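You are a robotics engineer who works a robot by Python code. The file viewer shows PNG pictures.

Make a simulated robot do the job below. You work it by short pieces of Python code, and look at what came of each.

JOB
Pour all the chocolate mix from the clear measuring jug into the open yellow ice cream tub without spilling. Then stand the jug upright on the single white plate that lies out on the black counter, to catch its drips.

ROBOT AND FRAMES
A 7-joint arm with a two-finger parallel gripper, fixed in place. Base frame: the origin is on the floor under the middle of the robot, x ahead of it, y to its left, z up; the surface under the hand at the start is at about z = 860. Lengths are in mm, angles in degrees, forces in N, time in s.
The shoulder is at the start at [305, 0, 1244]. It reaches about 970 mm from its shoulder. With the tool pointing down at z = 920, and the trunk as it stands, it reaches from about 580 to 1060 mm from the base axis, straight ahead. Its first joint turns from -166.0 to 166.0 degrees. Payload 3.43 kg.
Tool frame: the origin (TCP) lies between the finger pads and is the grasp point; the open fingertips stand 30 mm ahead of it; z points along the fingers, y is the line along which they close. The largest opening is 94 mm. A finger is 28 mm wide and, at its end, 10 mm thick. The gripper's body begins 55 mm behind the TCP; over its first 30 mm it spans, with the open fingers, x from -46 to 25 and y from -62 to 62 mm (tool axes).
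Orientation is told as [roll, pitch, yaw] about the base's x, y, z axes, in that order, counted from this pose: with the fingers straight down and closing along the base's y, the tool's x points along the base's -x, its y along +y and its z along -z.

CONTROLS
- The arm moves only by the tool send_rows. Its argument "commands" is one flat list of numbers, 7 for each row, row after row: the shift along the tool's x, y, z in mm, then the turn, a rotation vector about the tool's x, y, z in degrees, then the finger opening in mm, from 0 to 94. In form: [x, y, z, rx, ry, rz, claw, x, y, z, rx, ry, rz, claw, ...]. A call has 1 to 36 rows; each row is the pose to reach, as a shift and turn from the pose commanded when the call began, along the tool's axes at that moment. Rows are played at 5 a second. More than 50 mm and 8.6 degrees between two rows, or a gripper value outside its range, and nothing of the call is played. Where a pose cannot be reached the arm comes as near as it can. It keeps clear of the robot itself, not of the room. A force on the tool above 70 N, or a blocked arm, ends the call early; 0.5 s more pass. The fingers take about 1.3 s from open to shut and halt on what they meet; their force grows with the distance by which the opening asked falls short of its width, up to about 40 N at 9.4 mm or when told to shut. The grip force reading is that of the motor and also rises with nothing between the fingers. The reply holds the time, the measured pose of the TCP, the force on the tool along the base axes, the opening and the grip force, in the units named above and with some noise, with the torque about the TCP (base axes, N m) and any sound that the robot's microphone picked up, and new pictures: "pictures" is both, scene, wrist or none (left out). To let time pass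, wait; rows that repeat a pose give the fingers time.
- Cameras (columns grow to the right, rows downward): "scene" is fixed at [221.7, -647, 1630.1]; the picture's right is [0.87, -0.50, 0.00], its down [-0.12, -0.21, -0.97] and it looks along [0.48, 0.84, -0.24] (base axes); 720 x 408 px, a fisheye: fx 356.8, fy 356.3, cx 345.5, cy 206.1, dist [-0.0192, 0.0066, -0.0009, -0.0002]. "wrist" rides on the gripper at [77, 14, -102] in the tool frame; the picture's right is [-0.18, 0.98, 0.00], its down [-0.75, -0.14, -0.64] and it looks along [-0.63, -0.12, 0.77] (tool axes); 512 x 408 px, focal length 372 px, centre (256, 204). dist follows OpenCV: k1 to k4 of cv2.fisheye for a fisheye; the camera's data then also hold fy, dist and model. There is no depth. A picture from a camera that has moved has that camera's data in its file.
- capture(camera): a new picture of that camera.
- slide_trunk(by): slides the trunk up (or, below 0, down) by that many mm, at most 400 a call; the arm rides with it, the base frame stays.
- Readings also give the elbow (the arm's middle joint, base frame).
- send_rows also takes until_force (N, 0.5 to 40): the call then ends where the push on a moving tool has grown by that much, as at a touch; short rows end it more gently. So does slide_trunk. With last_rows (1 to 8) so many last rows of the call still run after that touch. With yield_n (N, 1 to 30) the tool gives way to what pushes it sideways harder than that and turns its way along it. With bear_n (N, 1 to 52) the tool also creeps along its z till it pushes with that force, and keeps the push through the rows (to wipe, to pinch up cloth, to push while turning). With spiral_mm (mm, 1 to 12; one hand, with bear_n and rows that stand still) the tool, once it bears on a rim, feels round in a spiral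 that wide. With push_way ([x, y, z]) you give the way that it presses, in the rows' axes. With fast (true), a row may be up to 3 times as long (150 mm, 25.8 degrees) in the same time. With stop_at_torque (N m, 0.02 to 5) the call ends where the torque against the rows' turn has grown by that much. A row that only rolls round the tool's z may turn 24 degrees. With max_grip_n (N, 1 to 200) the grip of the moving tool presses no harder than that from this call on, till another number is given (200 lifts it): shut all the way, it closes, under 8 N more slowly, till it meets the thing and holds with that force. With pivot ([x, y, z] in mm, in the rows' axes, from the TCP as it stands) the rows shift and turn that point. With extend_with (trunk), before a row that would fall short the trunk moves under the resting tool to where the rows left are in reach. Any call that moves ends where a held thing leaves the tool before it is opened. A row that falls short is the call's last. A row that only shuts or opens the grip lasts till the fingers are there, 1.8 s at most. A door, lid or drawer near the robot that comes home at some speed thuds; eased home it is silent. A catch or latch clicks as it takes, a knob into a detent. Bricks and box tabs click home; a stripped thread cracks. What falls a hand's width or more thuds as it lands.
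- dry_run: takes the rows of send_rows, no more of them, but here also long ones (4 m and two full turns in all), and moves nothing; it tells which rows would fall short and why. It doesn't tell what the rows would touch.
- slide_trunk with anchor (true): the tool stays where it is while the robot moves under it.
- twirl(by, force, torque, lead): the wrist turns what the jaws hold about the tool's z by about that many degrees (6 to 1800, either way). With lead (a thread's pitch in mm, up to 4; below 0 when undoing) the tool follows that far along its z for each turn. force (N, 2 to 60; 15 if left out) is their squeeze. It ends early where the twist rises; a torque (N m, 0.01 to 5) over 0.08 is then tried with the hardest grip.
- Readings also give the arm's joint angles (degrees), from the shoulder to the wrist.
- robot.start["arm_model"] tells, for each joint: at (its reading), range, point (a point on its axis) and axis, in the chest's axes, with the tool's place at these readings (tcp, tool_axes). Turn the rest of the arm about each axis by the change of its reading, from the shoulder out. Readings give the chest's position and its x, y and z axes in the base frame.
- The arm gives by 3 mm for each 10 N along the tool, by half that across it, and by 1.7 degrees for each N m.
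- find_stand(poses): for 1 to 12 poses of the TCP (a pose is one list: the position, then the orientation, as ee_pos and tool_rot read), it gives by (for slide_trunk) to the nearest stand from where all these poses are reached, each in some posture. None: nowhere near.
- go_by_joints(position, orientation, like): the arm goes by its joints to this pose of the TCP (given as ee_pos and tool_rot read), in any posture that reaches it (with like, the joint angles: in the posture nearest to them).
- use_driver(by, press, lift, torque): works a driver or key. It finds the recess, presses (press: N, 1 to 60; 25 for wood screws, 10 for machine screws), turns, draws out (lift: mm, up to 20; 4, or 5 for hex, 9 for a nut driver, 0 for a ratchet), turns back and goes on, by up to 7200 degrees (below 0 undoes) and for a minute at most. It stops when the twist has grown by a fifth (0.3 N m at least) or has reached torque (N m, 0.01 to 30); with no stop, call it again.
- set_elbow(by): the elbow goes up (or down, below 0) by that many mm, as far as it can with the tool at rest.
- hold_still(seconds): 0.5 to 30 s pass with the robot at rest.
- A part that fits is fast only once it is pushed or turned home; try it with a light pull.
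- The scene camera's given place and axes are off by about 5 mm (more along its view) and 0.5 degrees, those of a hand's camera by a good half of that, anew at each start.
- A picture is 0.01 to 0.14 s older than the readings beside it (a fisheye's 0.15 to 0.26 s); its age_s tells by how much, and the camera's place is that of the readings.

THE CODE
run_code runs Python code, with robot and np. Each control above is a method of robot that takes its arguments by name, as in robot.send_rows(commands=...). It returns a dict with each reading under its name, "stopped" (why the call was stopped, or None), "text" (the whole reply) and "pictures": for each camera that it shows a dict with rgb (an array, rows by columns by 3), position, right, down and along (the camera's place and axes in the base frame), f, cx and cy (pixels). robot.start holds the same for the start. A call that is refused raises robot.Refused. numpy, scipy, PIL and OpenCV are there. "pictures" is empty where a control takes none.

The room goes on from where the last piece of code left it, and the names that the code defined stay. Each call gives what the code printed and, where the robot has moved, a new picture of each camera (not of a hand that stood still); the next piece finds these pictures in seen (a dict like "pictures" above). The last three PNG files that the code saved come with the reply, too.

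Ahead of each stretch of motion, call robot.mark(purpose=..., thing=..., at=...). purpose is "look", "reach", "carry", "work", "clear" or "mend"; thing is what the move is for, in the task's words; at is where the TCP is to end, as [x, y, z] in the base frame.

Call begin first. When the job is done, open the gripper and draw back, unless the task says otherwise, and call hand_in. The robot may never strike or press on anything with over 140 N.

Request:
begin()

```text
The code runs in /workdir/runs/start0.
clock: 0.0
ee_pos: [464.0, -314.2, 1272.3]
tool_rot: [0.0, 0.1, 0.1]
ft_force: [0.6, 0.6, -0.3]
ft_torque: [0.02, 0.02, 0.03]
grip_width: 93.9
grip_force: 0.0
joint angles: [2.5, 106.5, 60.2, 125.0, -121.3, -103.1, -135.6]
elbow: [681.3, -49.3, 1381.5]
trunk travel left (down, up): [-359.0, 131.0]
chest position: [306.4, 1.2, 1241.6]
chest axes: [[1.0, 0.0002, -0.0015], [-0.0002, 1.0, 0.0002], [0.0015, -0.0002, 1.0]]
at 0 s; pictures: scene, wrist
```

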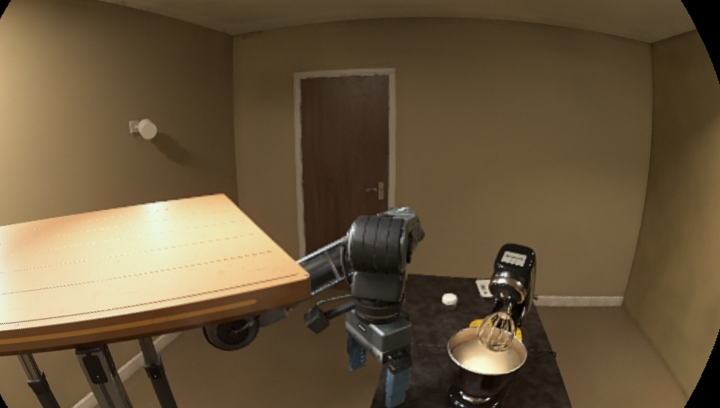

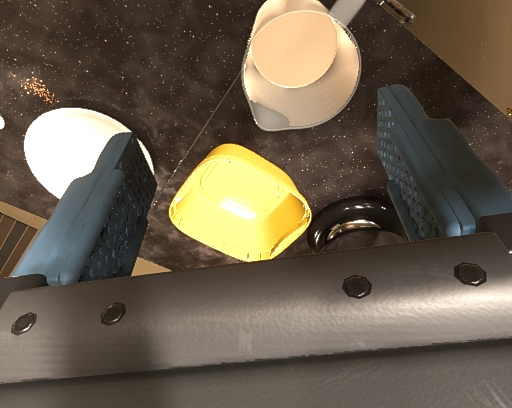

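```python
import numpy as np, cv2
from PIL import Image
s=robot.start
for k,v in s.items():
    if k!='pictures': print(k,v)
for c,p in s['pictures'].items():
    print(c,{k:v for k,v in p.items() if k!='rgb'})
    Image.fromarray(p['rgb']).resize((p['rgb'].shape[1]*2,p['rgb'].shape[0]*2),Image.LANCZOS).save(c+'0.png')
```

```text
stopped None
text clock: 0.0
ee_pos: [464.0, -314.2, 1272.3]
tool_rot: [0.0, 0.1, 0.1]
ft_force: [0.6, 0.6, -0.3]
ft_torque: [0.02, 0.02, 0.03]
grip_width: 93.9
grip_force: 0.0
joint angles: [2.5, 106.5, 60.2, 125.0, -121.3, -103.1, -135.6]
elbow: [681.3, -49.3, 1381.5]
trunk travel left (down, up): [-359.0, 131.0]
chest position: [306.4, 1.2, 1241.6]
chest axes: [[1.0, 0.0002, -0.0015], [-0.0002, 1.0, 0.0002], [0.0015, -0.0002, 1.0]]
clock 0.0
ee_pos [464.0, -314.2, 1272.3]
tool_rot [0.0, 0.1, 0.1]
ft_force [0.6, 0.6, -0.3]
ft_torque [0.02, 0.02, 0.03]
grip_width 93.9
grip_force 0.0
joint angles [2.5, 106.5, 60.2, 125.0, -121.3, -103.1, -135.6]
elbow [681.3, -49.3, 1381.5]
trunk travel left (down, up) [-359.0, 131.0]
chest position [306.4, 1.2, 1241.6]
chest axes [[1.0, 0.0002, -0.0015], [-0.0002, 1.0, 0.0002], [0.0015, -0.0002, 1.0]]
arm_model {'at': [2.48, 106.54, 60.21, 124.99, -121.29, -103.12, -135.6], 'range': [[-164.0, 164.0], [-84.0, 124.0], [-147.0, 147.0], [2.0, 147.0], [-164.0, 164.0], [-115.0, 115.0], [-172.0, 172.0]], 'point': [[-2.0, 0.3, 101.3], [-1.8, 0.3, 1.3], [113.9, -4.7, 35.9], [376.8, -50.0, 135.1], [323.8, -148.5, 180.8], [154.7, -314.0, 235.7], [154.8, -314.1, 165.7]], 'axis': [[0.0015, -0.0002, -1.0], [-0.0433, -0.9991, 0.0002], [0.9573, -0.0415, 0.2861], [0.2265, -0.5072, -0.8315], [-0.6961, -0.6814, 0.226], [-0.6998, 0.7143, -0.0017], [0.0019, -0.0005, -1.0]], 'slides': [False, False, False, False, False, False, False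], 'tcp': [155.1, -314.1, 30.7], 'tool_axes': [[-1.0, -0.0003, -0.0019], [-0.0003, 1.0, -0.0005], [0.0019, -0.0005, -1.0]]}
scene {'position': array([ 221.7, -647. , 1630.1]), 'right': array([ 0.8663, -0.4996,  0.    ]), 'down': array([-0.1207, -0.2093, -0.9704]), 'along': array([ 0.4848,  0.8406, -0.2416]), 'f': 356.8, 'cx': 345.5, 'cy': 206.1, 'fy': 356.3, 'dist': array([-0.0192,  0.0066, -0.0009, -0.0002]), 'model': 'fisheye', 'age_s': 0.234}
wrist {'position': array([ 387.4, -299.8, 1372.7]), 'right': array([ 1.852e-01,  9.827e-01, -6.000e-04]), 'down': array([ 0.7536, -0.1417,  0.6419]), 'along': array([ 0.6307, -0.1193, -0.7668]), 'f': 372.3, 'cx': 256.0, 'cy': 204.0, 'age_s': 0.026}
at 0 s; pictures: scene0.png, wrist0.png
```

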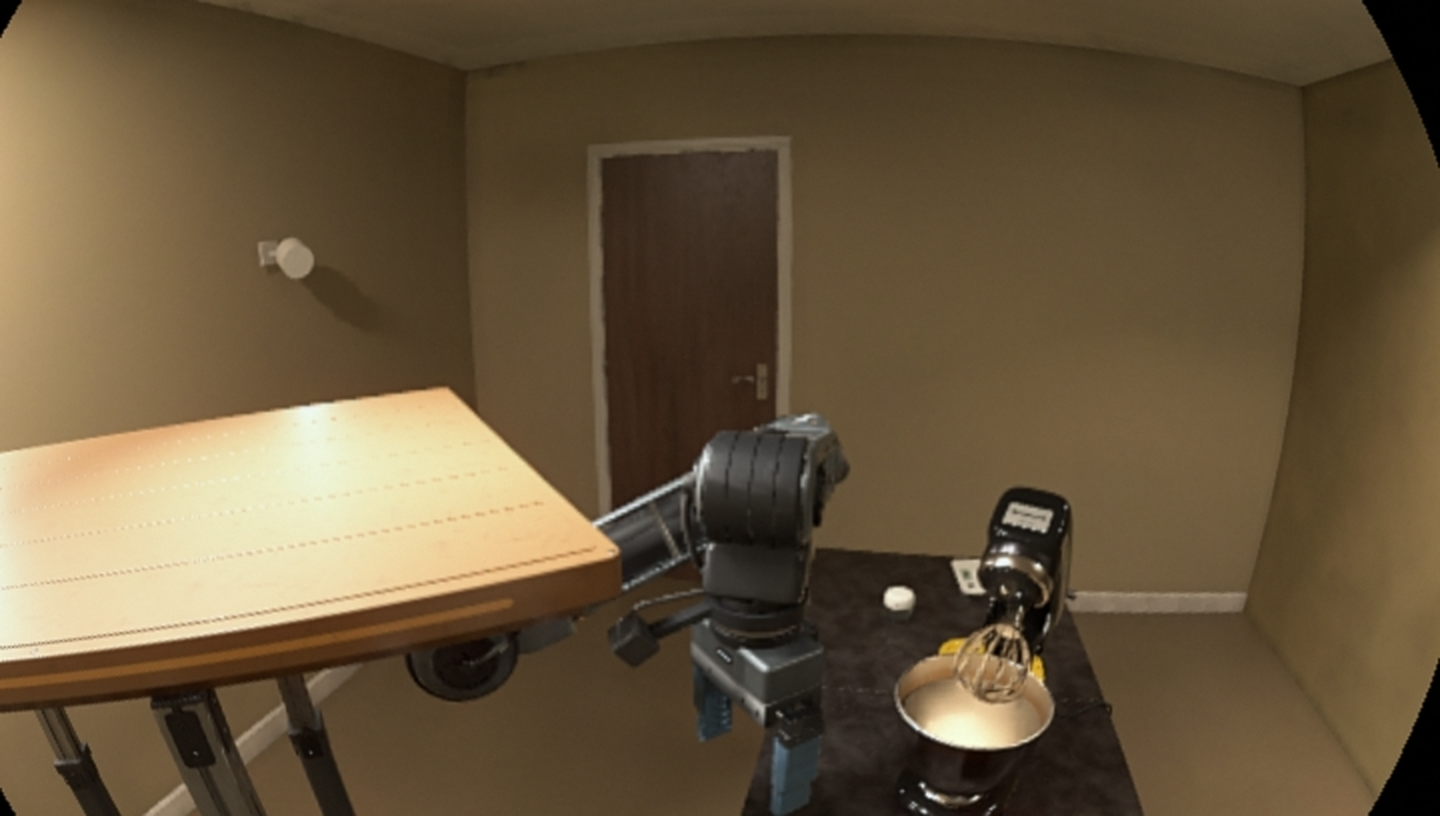

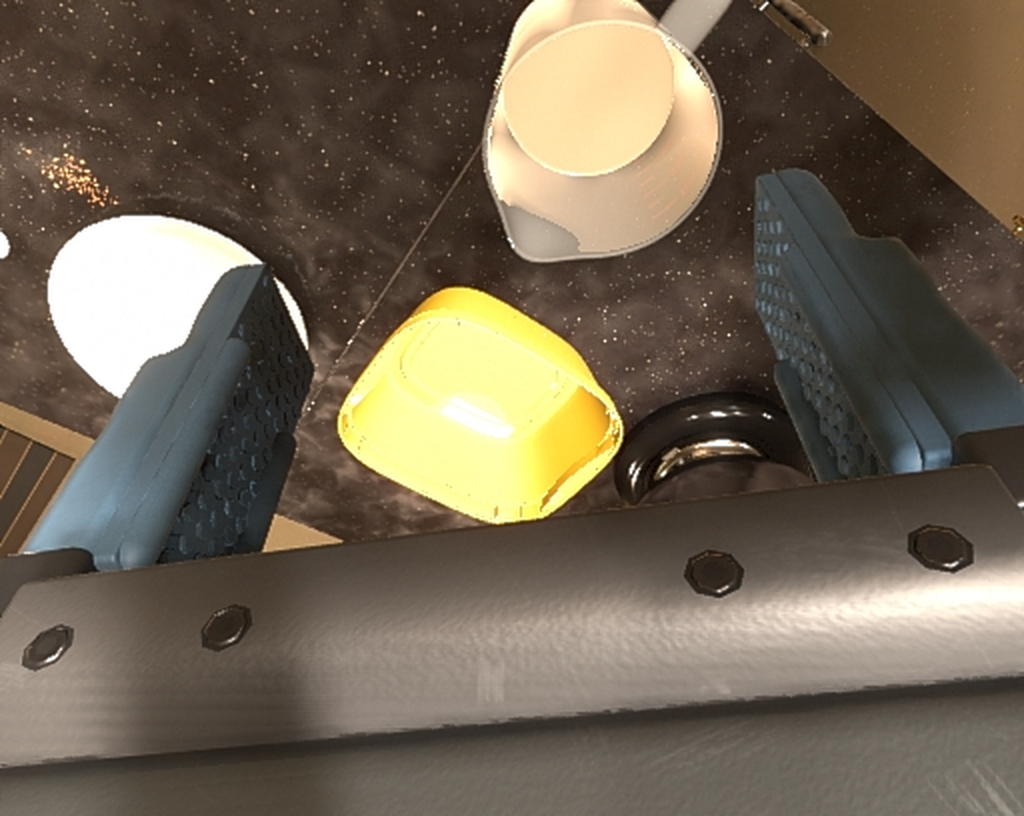

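```python
from scipy.spatial.transform import Rotation as Rot, Slerp
R0=np.diag([-1.,1.,-1.])
def rpy2R(rpy): return Rot.from_euler('xyz',rpy,degrees=True).as_matrix()@R0
def R2rpy(R): return Rot.from_matrix(R@R0.T).as_euler('xyz',degrees=True)
def ray(p,u,v):
    if p.get('model')=='fisheye':
        K=np.array([[p['f'],0,p['cx']],[0,p['fy'],p['cy']],[0,0,1]])
        x,y=cv2.fisheye.undistortPoints(np.array([[[u,v]]],float),K,np.array(p['dist'],float))[0,0]
    else: x,y=(u-p['cx'])/p['f'],(v-p['cy'])/p['f']
    d=np.array(p['along'])+x*np.array(p['right'])+y*np.array(p['down']); return d/np.linalg.norm(d)
def hit(p,u,v,z):
    d=ray(p,u,v); o=np.array(p['position']); return o+d*(z-o[2])/d[2]
def proj(p,P):
    P=np.atleast_2d(P)-np.array(p['position'])
    c=np.stack([P@p['right'],P@p['down'],P@p['along']],1)
    if p.get('model')=='fisheye':
        r=np.hypot(c[:,0],c[:,1]); th=np.arctan2(r,c[:,2]); k=p['dist']
        td=th*(1+k[0]*th**2+k[1]*th**4+k[2]*th**6+k[3]*th**8)
        return np.stack([p['cx']+p['f']*td*c[:,0]/r,p['cy']+p['fy']*td*c[:,1]/r],1)
    return np.stack([p['cx']+p['f']*c[:,0]/c[:,2],p['cy']+p['f']*c[:,1]/c[:,2]],1)
def avgcap(cam,n=6):
    L=[robot.capture(camera=cam)['pictures'][cam] for _ in range(n)]
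    p=dict(L[-1]); p['rgb']=np.mean([l['rgb'].astype(float) for l in L],0).round().astype(np.uint8)
    for k in('position','right','down','along'): p[k]=np.mean([l[k] for l in L],0)
    return p
def zoom(p,box,name,sc=4,gam=1.0,pts=None,step=20):
    x0,y0,x1,y1=box
    a=p['rgb'][y0:y1,x0:x1]; a=(255*(a/255.)**gam).astype(np.uint8)
    a=cv2.resize(a,None,fx=sc,fy=sc,interpolation=cv2.INTER_CUBIC)
    for x in range((x0+step-1)//step*step,x1,step):
        X=int((x-x0+.5)*sc); cv2.line(a,(X,0),(X,8),(0,255,0),1); cv2.putText(a,str(x),(X-10,20),0,0.4,(0,255,0),1)
    for y in range((y0+step-1)//step*step,y1,step):
        Y=int((y-y0+.5)*sc); cv2.line(a,(0,Y),(8,Y),(0,255,0),1); cv2.putText(a,str(y),(10,Y+4),0,0.4,(0,255,0),1)
    if pts is not None:
        for u,v in pts: cv2.circle(a,(int((u-x0+.5)*sc),int((v-y0+.5)*sc)),1,(255,0,0),-1)
    Image.fromarray(a).save(name)
w0=avgcap('wrist'); s0=avgcap('scene')
print(w0['position'],w0['along'])
zoom(w0,(220,0,440,150),'a.png',5)
zoom(w0,(150,130,420,280),'b.png',4)
# top view on z=860
xs=np.arange(1250,350,-1.);ys=np.arange(100,-950,-1.)
X,Y=np.meshgrid(xs,ys,indexing='ij')
uv=proj(w0,np.stack([X.ravel(),Y.ravel(),np.full(X.size,860.)],1)).reshape(*X.shape,2).astype(np.float32)
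t=cv2.remap(w0['rgb'],uv[...,0],uv[...,1],cv2.INTER_LINEAR)
for x in range(400,1250,100): cv2.line(t,(0,1250-x),(1050,1250-x),(0,120,0),1); cv2.putText(t,'x%d'%x,(0,1250-x),0,0.5,(0,255,0),1)
for y in range(-900,100,100): cv2.line(t,(100-y,0),(100-y,900),(0,120,0),1); cv2.putText(t,'y%d'%y,(100-y,15),0,0.5,(0,255,0),1)
Image.fromarray(t).save('c.png')
```

```text
[ 387.4 -299.8 1372.7] [ 0.6307 -0.1193 -0.7668]
at 0 s; pictures: a.png, b.png, c.png
```

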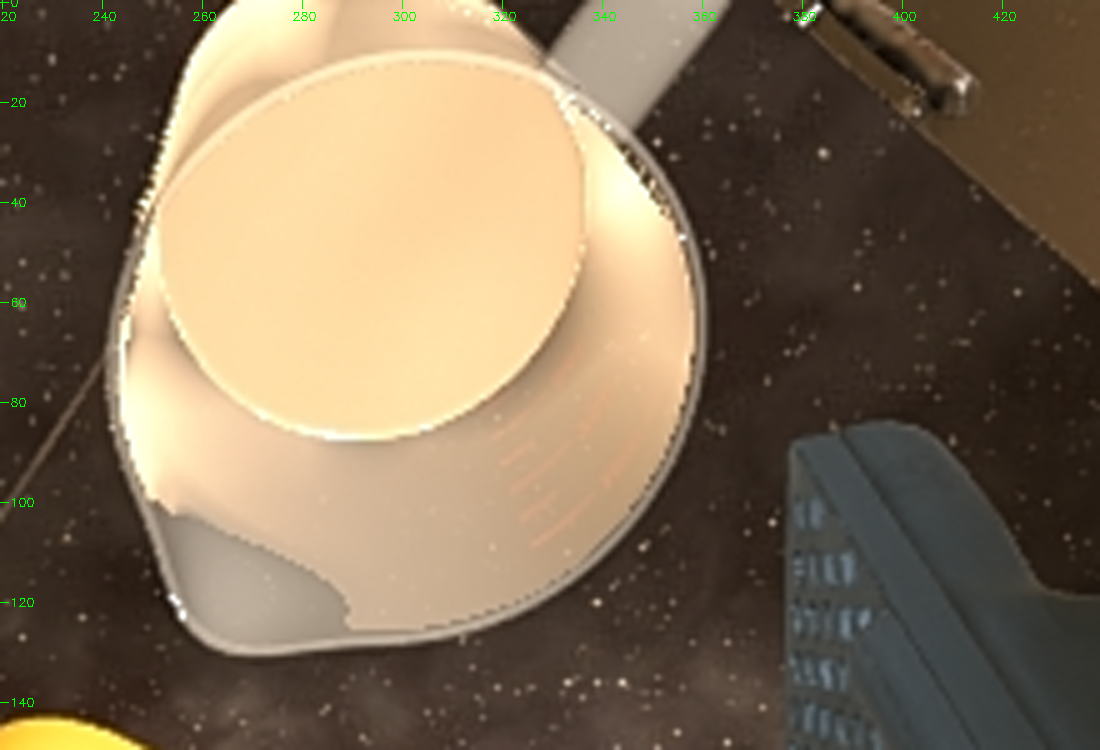

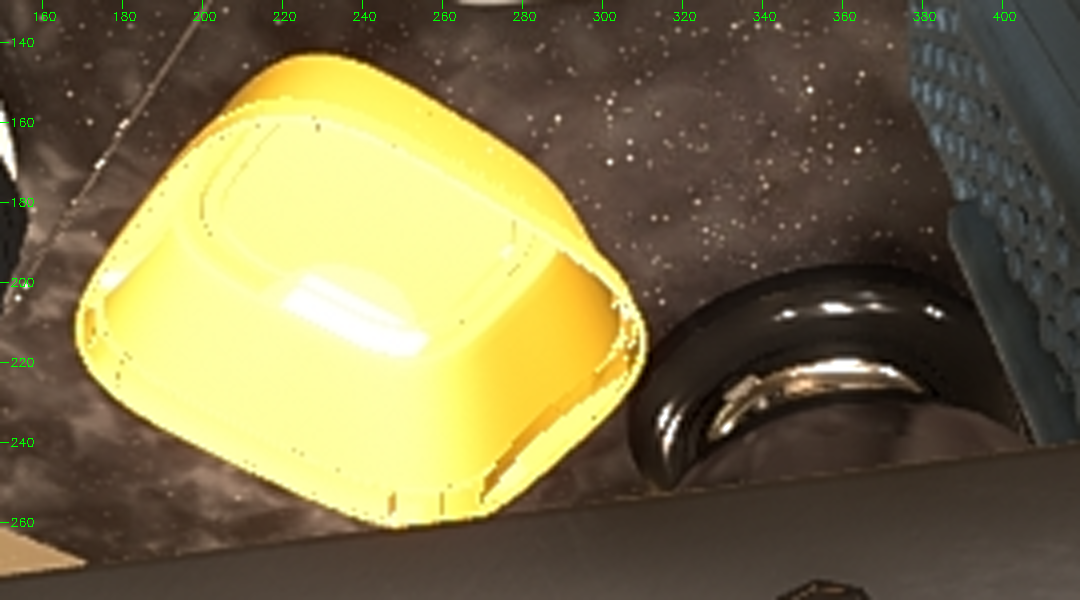

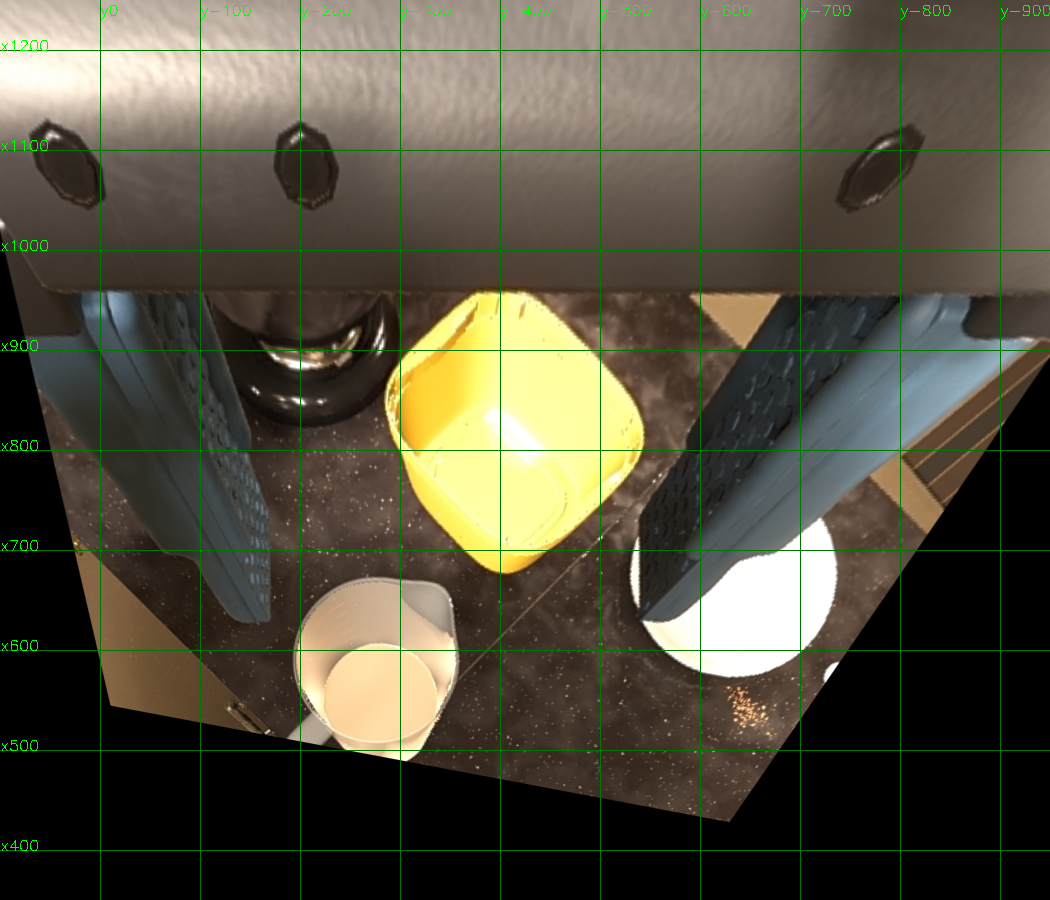

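```python
am=s['arm_model']; Q0=np.array(am['at']); PT=np.array(am['point']); AX=np.array(am['axis']); AX/=np.linalg.norm(AX,axis=1)[:,None]; RG=np.array(am['range'])
CH0=np.array(s['chest position']); CA=np.array(s['chest axes']).T
def fk(q,ch=CH0):
    R=np.eye(3);t=np.zeros(3);P=[]
    for i in range(7):
        P.append(R@PT[i]+t)
        Ri=Rot.from_rotvec(AX[i]*np.radians(q[i]-Q0[i])).as_matrix()
        t=R@(PT[i]-Ri@PT[i])+t; R=R@Ri
    return CA@(R@np.array(am['tcp'])+t)+ch, CA@R@np.array(am['tool_axes']).T, np.array(P)@CA.T+ch
print(fk(Q0))
for j4 in (2,20,40,125,135,147):
    q=Q0.copy();q[3]=j4;P=fk(q)[2];print(j4,np.linalg.norm(P[5]-P[1]))
for pose in ([465,-215,965,0,0,-45],[465,-215,965,0,-15,-45],[465,-215,965,0,-45,-45],[465,-215,940,0,-90,-45]):
    print(pose,robot.find_stand(poses=[pose])['text'])
zoom(s0,(0,180,340,408),'a.png',4,0.7)
zoom(s0,(340,200,600,408),'b.png',4,0.7)
for a,b in(((27,355),(47,405)),((92,352),(113,405)),((147,342),(168,405))):
    n=np.cross(ray(s0,*a),ray(s0,*b));print(ray(s0,*a),n/np.linalg.norm(n))
```

```text
(array([ 461.60887, -312.87512, 1272.00453]), array([[-1.00000279e+00, -5.00750000e-04,  4.00100000e-04],
       [-4.99620000e-04,  1.00000004e+00, -2.99620000e-04],
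       [-4.00060000e-04, -2.99550000e-04, -1.00000295e+00]]), array([[ 304.55189,    1.47934, 1342.90306],
       [ 304.60189,    1.49938, 1242.90276],
       [ 420.35479,   -3.4844 , 1277.32821],
       [ 683.41265,  -48.75166, 1376.1248 ],
       [ 630.5009 , -147.2714 , 1421.8846 ],
       [ 461.51635, -312.8162 , 1477.00515],
       [ 461.51137, -312.90218, 1407.00498]]))
2 761.2905179034981
20 762.0889921814265
40 741.0612685217689
125 422.1062791066262
135 365.3838956241455
147 293.94979073906046
[465, -215, 965, 0, 0, -45] by: 100.0
[465, -215, 965, 0, -15, -45] by: -300.0
[465, -215, 965, 0, -45, -45] by: None
[465, -215, 940, 0, -90, -45] by: 0.0
[-0.44072749  0.76058064 -0.47673512] [-0.88467161 -0.45799208  0.08717459]
[-0.26994768  0.81011568 -0.5204237 ] [-0.95397146 -0.29835233  0.03040308]
[-0.11491683  0.83840229 -0.53279989] [-0.99175389 -0.12746131  0.01333588]
at 0 s; pictures: scene, wrist, a.png, b.png
```

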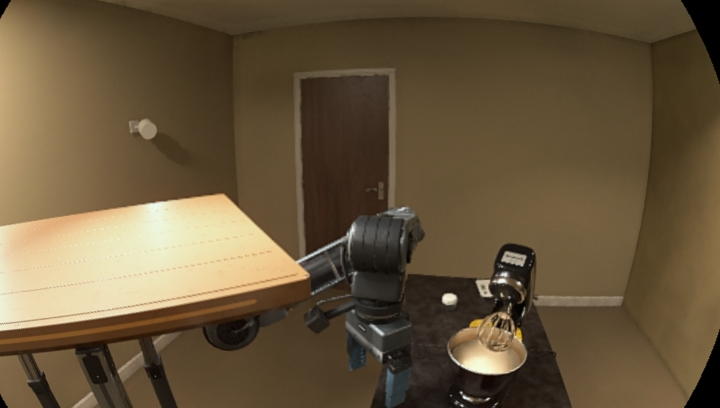

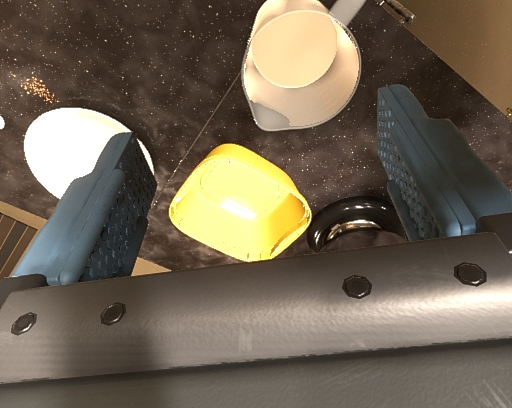

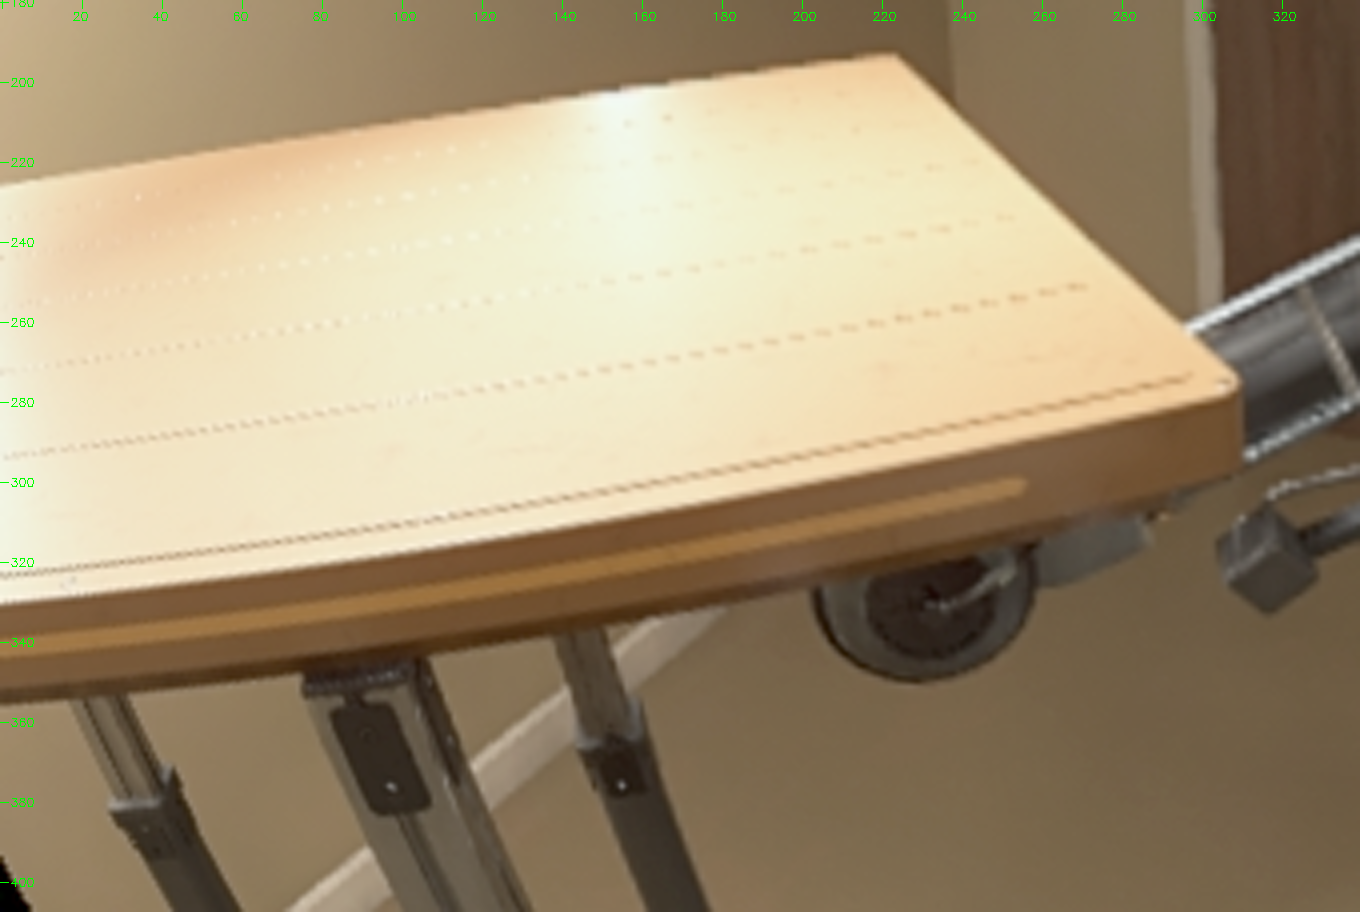

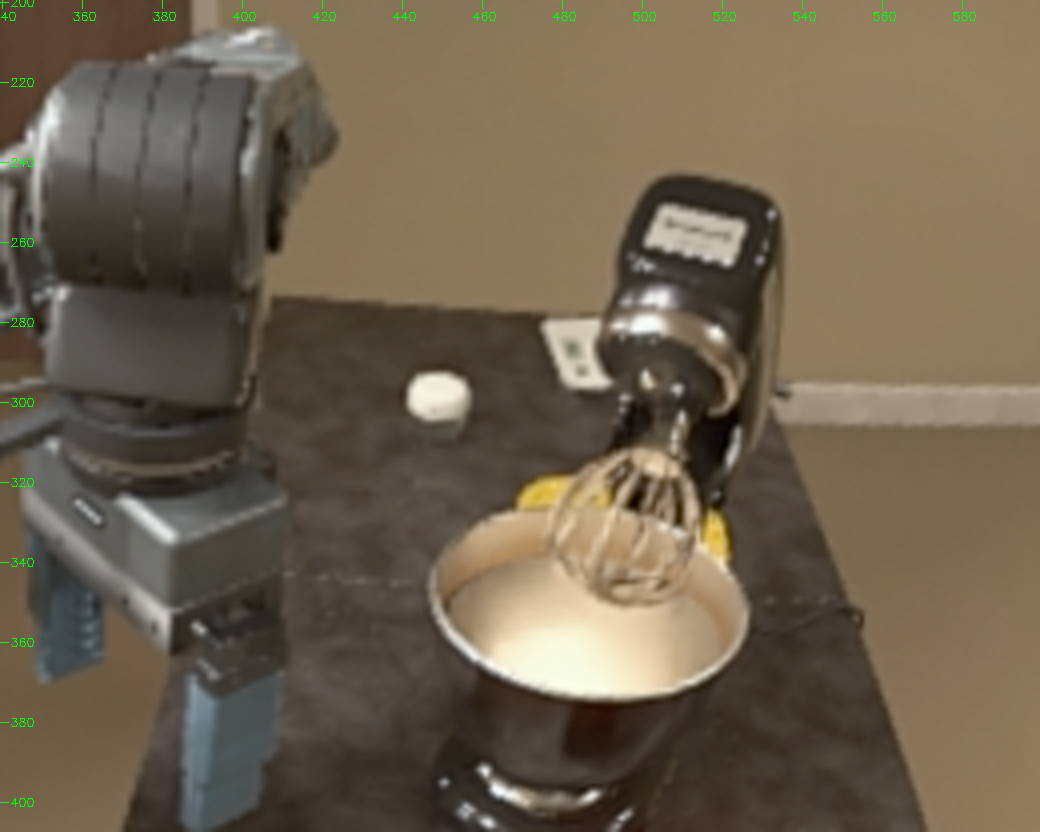

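```python
class St: pass
S=St(); S.p=np.array(s['ee_pos'],float); S.R=rpy2R(s['tool_rot']); S.g=94.
def torows(path,p0=None,R0_=None):
    p0=S.p if p0 is None else p0; Rr=S.R if R0_ is None else R0_
    out=[]
    for p,R,g in path:
        out+=list(Rr.T@(np.array(p)-p0))+list(Rot.from_matrix(Rr.T@R).as_rotvec(degrees=True))+[g]
    return [float(round(x,3)) for x in out]
def ease(t): return 0.5-0.5*np.cos(np.pi*t)
def line(p1,R1,g1,n,e=ease):
    sl=Slerp([0,1],Rot.from_matrix([S.R,R1]))
    return [(S.p+(np.array(p1)-S.p)*e(t),sl(min(1,e(t))).as_matrix(),S.g+(g1-S.g)*e(t)) for t in np.arange(1,n+1)/n]
def steps(path):
    P=[(S.p,S.R)]+[(p,R) for p,R,g in path]
    return max(np.linalg.norm(P[i+1][0]-P[i][0]) for i in range(len(path))),max(np.degrees(Rot.from_matrix(P[i][1].T@P[i+1][1]).magnitude()) for i in range(len(path)))
def go(path,**kw):
    r=robot.send_rows(commands=torows(path),**kw)
    if r['stopped'] is None: S.p,S.R,S.g=np.array(path[-1][0],float),path[-1][1],path[-1][2]
    else: S.p,S.R=np.array(r['ee_pos']),rpy2R(r['tool_rot'])
    print(r['text']); return r
Rs=rpy2R(s['tool_rot'])
CAMT={'position':Rs.T@(w0['position']-np.array(s['ee_pos'])),**{k:Rs.T@w0[k] for k in('right','down','along')}}
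print(CAMT)
def camat(p,R): return dict(position=np.array(p)+R@CAMT['position'],right=R@CAMT['right'],down=R@CAMT['down'],along=R@CAMT['along'],f=372.3,cx=256.,cy=204.)
pts=np.array([[460,-210,1000],[480,-228,880],[527,-284,860],[527,-284,1010],[575,-335,1010],[650,-405,940]])
for p,rp in (([430,-275,1130],[10,8,-10]),([425,-290,1140],[8,3,0]),([420,-290,1150],[6,0,0]),([420,-290,1140],[10,4,-5])):
    R=rpy2R(rp);c=camat(p,R);w=np.array(p)-205*R[:,2]
    print(p,rp,c['position'].round(),np.linalg.norm(w-[305,1,1368]).round(),proj(c,pts).round().tolist())
```

```text
{'position': array([  76.74986494,   14.53367022, -100.266199  ]), 'right': array([-1.86915615e-01,  9.82375268e-01,  2.73771293e-04]), 'down': array([-0.75223007, -0.14301506, -0.64321387]), 'along': array([-0.63182818, -0.1204006 ,  0.76569842])}
[430, -275, 1130] [10, 8, -10] [ 368. -267. 1241.] 350.0 [[334.0, 97.0], [283.0, 92.0], [246.0, 149.0], [271.0, 223.0], [234.0, 290.0], [198.0, 314.0]]
[425, -290, 1140] [8, 3, 0] [ 354. -290. 1245.] 346.0 [[352.0, 94.0], [295.0, 77.0], [247.0, 125.0], [268.0, 203.0], [220.0, 260.0], [174.0, 277.0]]
[420, -290, 1150] [6, 0, 0] [ 343. -286. 1251.] 333.0 [[355.0, 85.0], [300.0, 62.0], [253.0, 109.0], [270.0, 188.0], [224.0, 242.0], [179.0, 256.0]]
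[420, -290, 1140] [10, 4, -5] [ 350. -287. 1246.] 352.0 [[349.0, 94.0], [291.0, 81.0], [249.0, 133.0], [276.0, 208.0], [234.0, 269.0], [190.0, 289.0]]
at 0 s; pictures: none, as the robot has not moved
```

```python
robot.mark(purpose="reach",thing="clear measuring jug",at=[415,-295,1145])
r=robot.slide_trunk(by=122,anchor=True); print(r['text'])
path=line([415,-295,1145],rpy2R([9,2,-5]),94,7); print(steps(path))
d=robot.dry_run(commands=torows(path)); print(d['text'])
```

```text
clock: 2.3
ee_pos: [462.5, -314.4, 1271.7]
tool_rot: [0.0, 0.1, 0.1]
ft_force: [-1.0, 0.4, 0.4]
ft_torque: [0.01, 0.04, 0.0]
grip_width: 93.9
grip_force: 0.0
joint angles: [2.0, 97.1, 73.8, 134.5, -106.6, -96.3, -138.5]
elbow: [698.9, -52.7, 1426.9]
trunk travel left (down, up): [-481.0, 9.0]
chest position: [306.5, -0.7, 1365.5]
chest axes: [[1.0, 0.0, -0.0015], [0.0, 1.0, 0.0002], [0.0015, -0.0002, 1.0]]
(np.float64(30.652151632245772), np.float64(2.3574515699334135))
every row is in reach
at 2 s; pictures: scene, wrist
```

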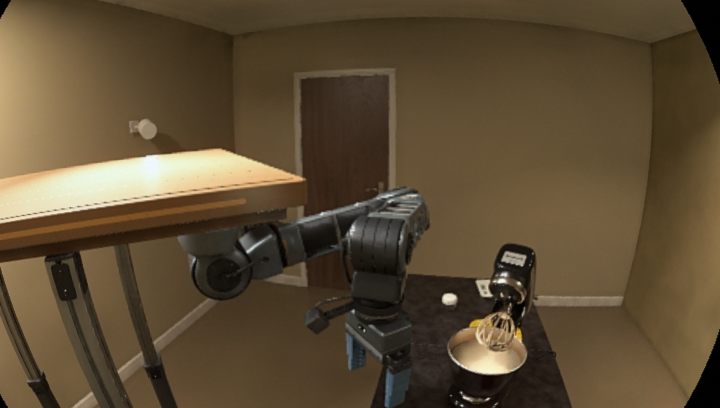

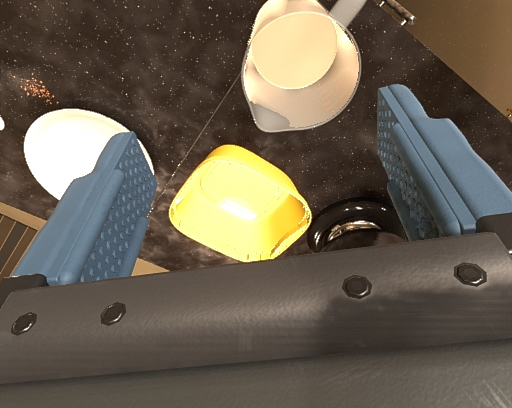

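```python
r=go(path)
w1=avgcap('wrist')
zoom(w1,(0,0,512,408),'a.png',2)
zoom(w1,(160,30,420,290),'b.png',4)
```

```text
clock: 4.8
ee_pos: [412.3, -292.4, 1144.9]
tool_rot: [8.7, 1.9, -4.9]
ft_force: [0.6, 0.2, -0.2]
ft_torque: [0.0, 0.01, -0.03]
grip_width: 93.9
grip_force: 0.2
joint angles: [9.0, 88.9, 92.6, 138.9, -95.4, -93.0, -143.0]
elbow: [696.0, -100.8, 1356.5]
joints allow a turn about the tool's z of: [310.0, -30.0]
trunk travel left (down, up): [-481.0, 9.0]
chest position: [306.4, -0.8, 1365.3]
chest axes: [[1.0, 0.0, -0.0014], [0.0, 1.0, 0.0003], [0.0014, -0.0003, 1.0]]
at 5 s; pictures: scene, wrist, a.png, b.png
```

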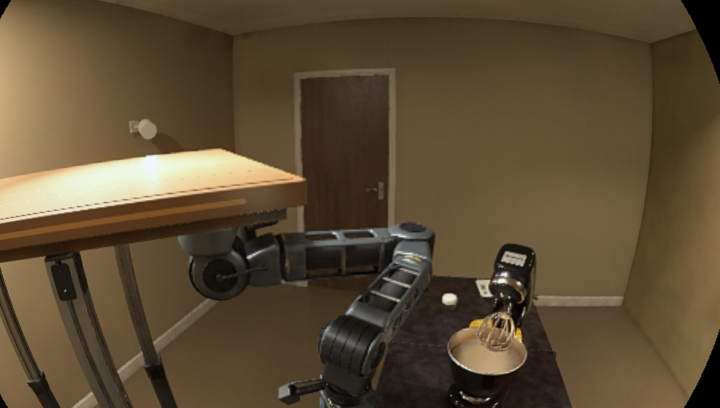

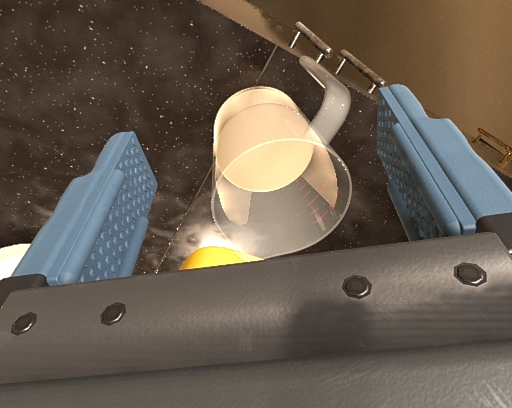

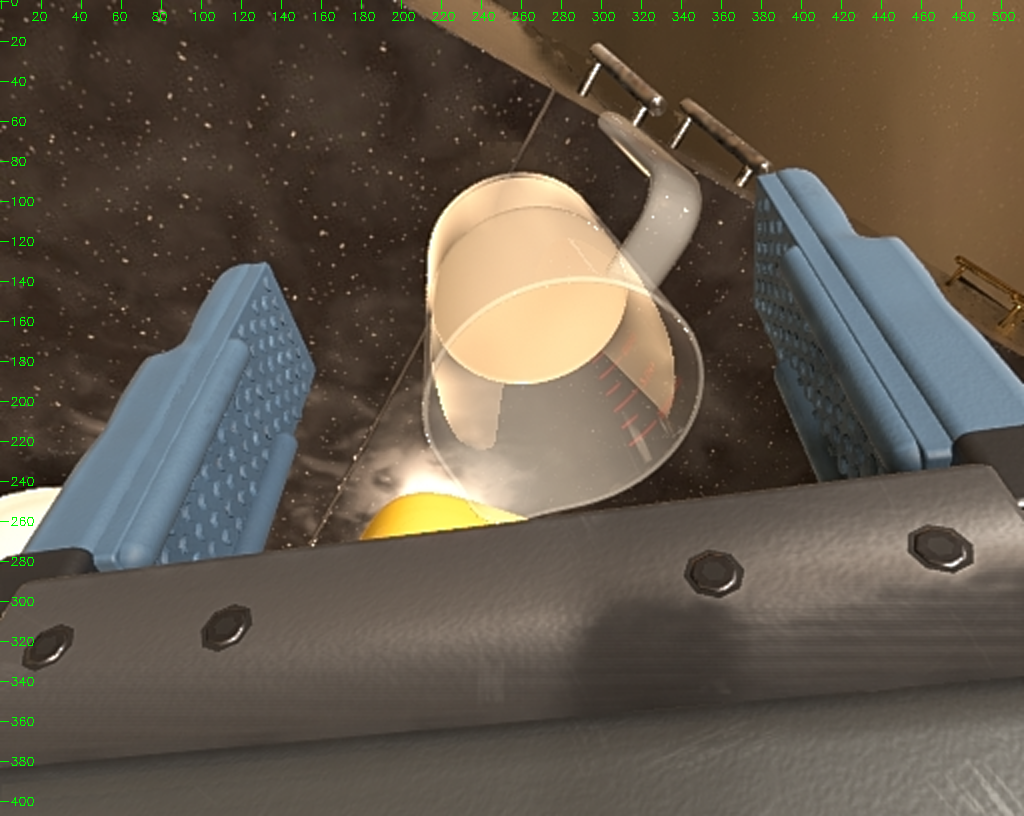

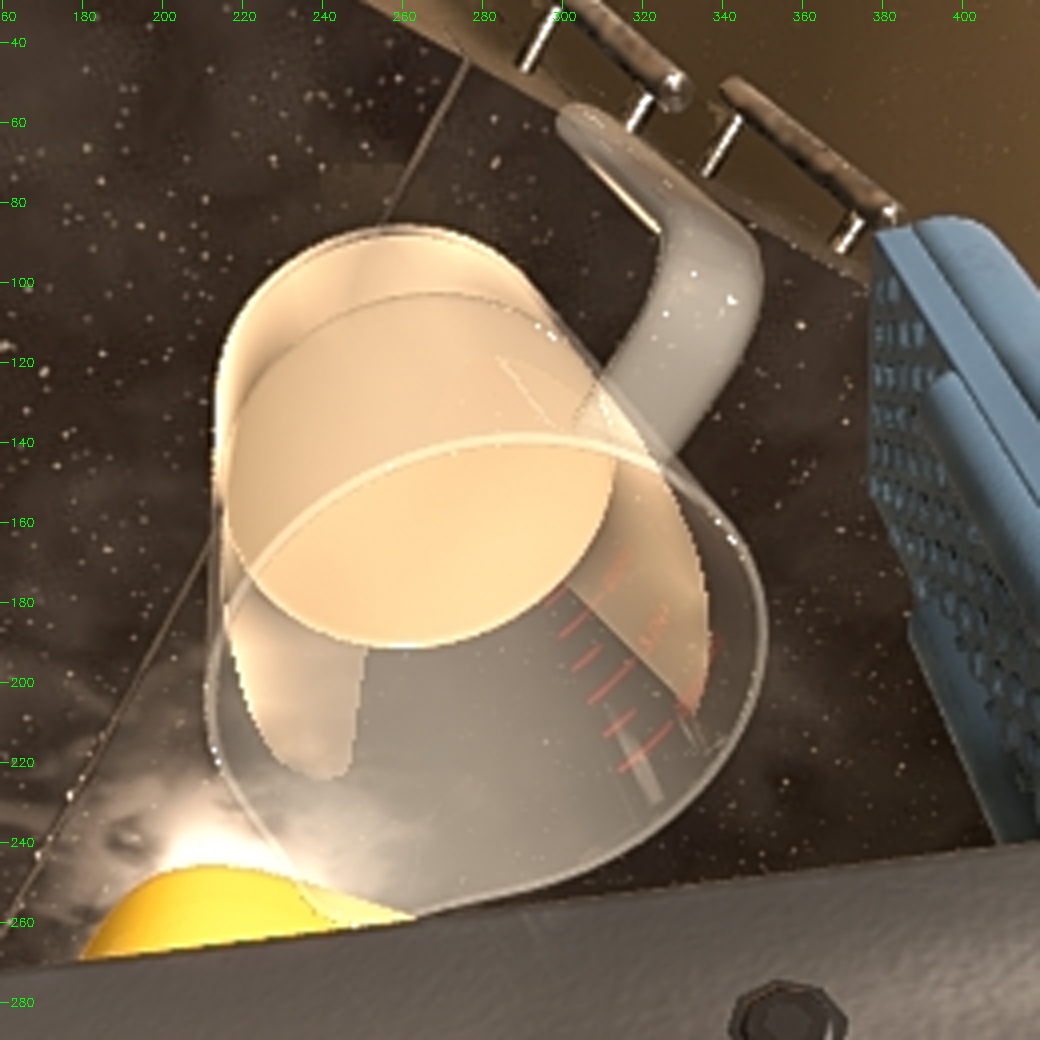

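```python
from scipy.optimize import least_squares
from scipy import ndimage as ndi
def ortho(p,z,xr,yr,res=1.):
    xs=np.arange(xr[1],xr[0],-res);ys=np.arange(yr[1],yr[0],-res)
    X,Y=np.meshgrid(xs,ys,indexing='ij')
    uv=proj(p,np.stack([X.ravel(),Y.ravel(),np.full(X.size,float(z))],1)).reshape(*X.shape,2).astype(np.float32)
    return cv2.remap(p['rgb'],uv[...,0],uv[...,1],cv2.INTER_LINEAR)
def hp(a):
    g=a.astype(np.float32).mean(2); return ndi.gaussian_filter(g,1)-ndi.gaussian_filter(g,12)
print(w1['position'])
for z in range(845,880,5):
    a=hp(ortho(w0,z,(500,610),(-500,-385)));b=hp(ortho(w1,z,(500,610),(-500,-385)))
    print(z,round(np.corrcoef(a.ravel(),b.ravel())[0,1],2),np.round(cv2.phaseCorrelate(a,b)[0],1))
def z0(L): return [(220+x/5-.5,y/5-.5) for x,y in L]
def z1(L): return [(160+x/4-.5,30+y/4-.5) for x,y in L]
rim0=z0([(420,57),(300,88),(200,155),(135,250),(112,370),(540,76),(640,145),(690,235),(702,320),(685,420),(640,505),(570,580),(500,617)])
rim1=z1([(530,438),(400,464),(300,524),(240,596),(211,700),(650,460),(735,535),(763,630),(740,730),(680,805),(600,860)])
liq0=z0([(350,437),(260,414),(195,350),(162,260),(450,420),(530,355),(575,270),(585,190),(570,115)])
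liq1=z1([(405,647),(320,630),(255,580),(227,500),(500,627),(570,575),(612,490),(440,293),(340,313),(260,378),(520,314)])
bas1=z1([(410,224),(330,238),(262,283),(226,335),(470,238),(515,275)])
def circfit(obs,x0):
    def f(x): return np.concatenate([[np.linalg.norm(hit(p,u,v,x[2])[:2]-x[:2])-x[3] for u,v in L] for p,L in obs])
    r=least_squares(f,x0); return r.x.round(1),np.abs(r.fun).max().round(1)
print('rim',circfit([(w0,rim0),(w1,rim1)],[530,-283,1000,60]))
print('liq',circfit([(w0,liq0),(w1,liq1)],[530,-283,920,50]))
for z in(860,865):
    r=least_squares(lambda x:[np.linalg.norm(hit(w1,u,v,z)[:2]-x[:2])-x[2] for u,v in bas1],[530,-283,45]);print(z,r.x.round(1))
zoom(w1,(270,40,370,160),'a.png',9,step=10)
```

```text
[ 339.7 -286.7 1249.8]
845 0.07 [ 0.3 -3.8]
850 0.09 [-1.5 -0.9]
855 0.07 [-2.6  0.7]
860 0.04 [-4.8  4.2]
865 0.01 [ 6.9 -2.3]
870 -0.01 [ 20.9 -29.3]
875 -0.03 [-9.6 -7.9]
rim (array([ 534.4, -281.5, 1000.6,   59.1]), np.float64(1.1))
liq (array([ 534.8, -281.1,  907. ,   51.5]), np.float64(1.3))
860 [ 530.3 -281.7   49. ]
865 [ 527.8 -281.8   48.4]
at 5 s; pictures: a.png
```

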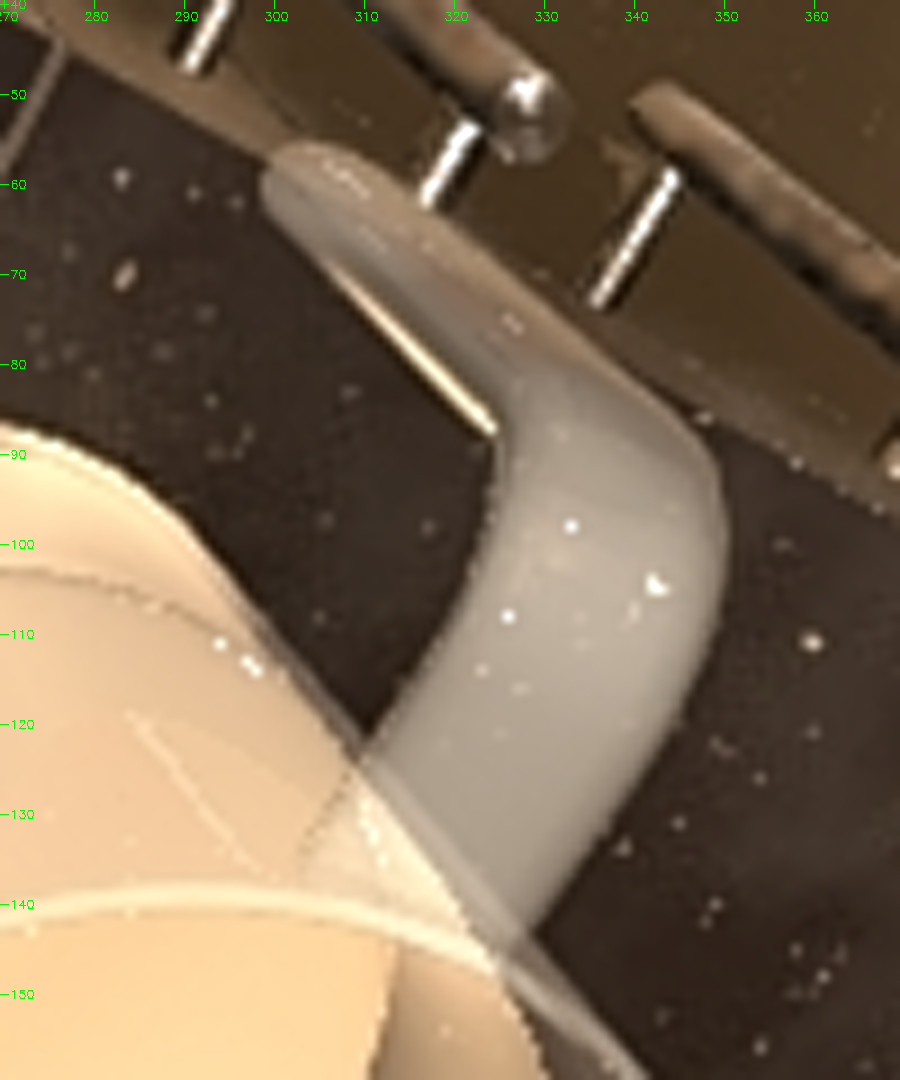

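```python
J=np.array([534.5,-281.3])
def grid(t,xr,yr,res,st=20):
    t=t.copy()
    for x in range(xr[0]//st*st+st,xr[1],st): Y=int((xr[1]-x)/res); cv2.line(t,(0,Y),(t.shape[1],Y),(0,150,0),1); cv2.putText(t,'%d'%x,(0,Y-2),0,0.4,(0,255,0),1)
    for y in range(yr[0]//st*st+st,yr[1],st): X=int((yr[1]-y)/res); cv2.line(t,(X,0),(X,t.shape[0]),(0,150,0),1); cv2.putText(t,'%d'%y,(X,12),0,0.4,(0,255,0),1)
    return t
xr,yr=(430,610),(-360,-180)
Image.fromarray(np.hstack([grid(ortho(w,1000,xr,yr,.25),xr,yr,.25) for w in(w0,w1)])).save('a.png')
# ridge fit of the seam
def ridge(p,a,b,n=25,w=4):
    g=p['rgb'].astype(float).mean(2);a=np.array(a,float);b=np.array(b,float);d=(b-a)/np.linalg.norm(b-a);nn=np.array([-d[1],d[0]]);o=[]
    for t in np.linspace(0,1,n):
        c=a+(b-a)*t;k=np.arange(-w,w,.1);v=np.mean([ndi.map_coordinates(g,((c+d*j)[None]+k[:,None]*nn)[:,::-1].T,order=3) for j in(-1,0,1)],0);o.append(c+k[v.argmax()]*nn)
    return np.array(o)
A=ridge(w0,(160,194),(236,79));B=ridge(w1,(160,264),(208,173))
for z in (845,850,855,860,865):
    a=np.array([hit(w0,*q,z) for q in A]);b=np.array([hit(w1,*q,z) for q in B])
    fa=np.polyfit(a[:,0],a[:,1],1);fb=np.polyfit(b[:,0],b[:,1],1);print(z,np.polyval(fa,640).round(1),np.polyval(fb,640).round(1),fa[0].round(3),fb[0].round(3))
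zoom(w0,(160,135,320,270),'b.png',7,gam=3,step=10)
b=w0['rgb'][135:270,160:320,2].astype(np.float32);b=cv2.resize(b,None,fx=7,fy=7,interpolation=cv2.INTER_CUBIC)
Image.fromarray(np.clip((b-50)*1.7,0,255).astype(np.uint8)).save('c.png')
```

```text
845 -422.9 -420.4 -0.998 -1.003
850 -424.1 -422.5 -0.998 -1.003
855 -425.4 -424.6 -0.998 -1.003
860 -426.6 -426.6 -0.998 -1.003
865 -427.8 -428.7 -0.998 -1.003
at 5 s; pictures: a.png, b.png, c.png
```

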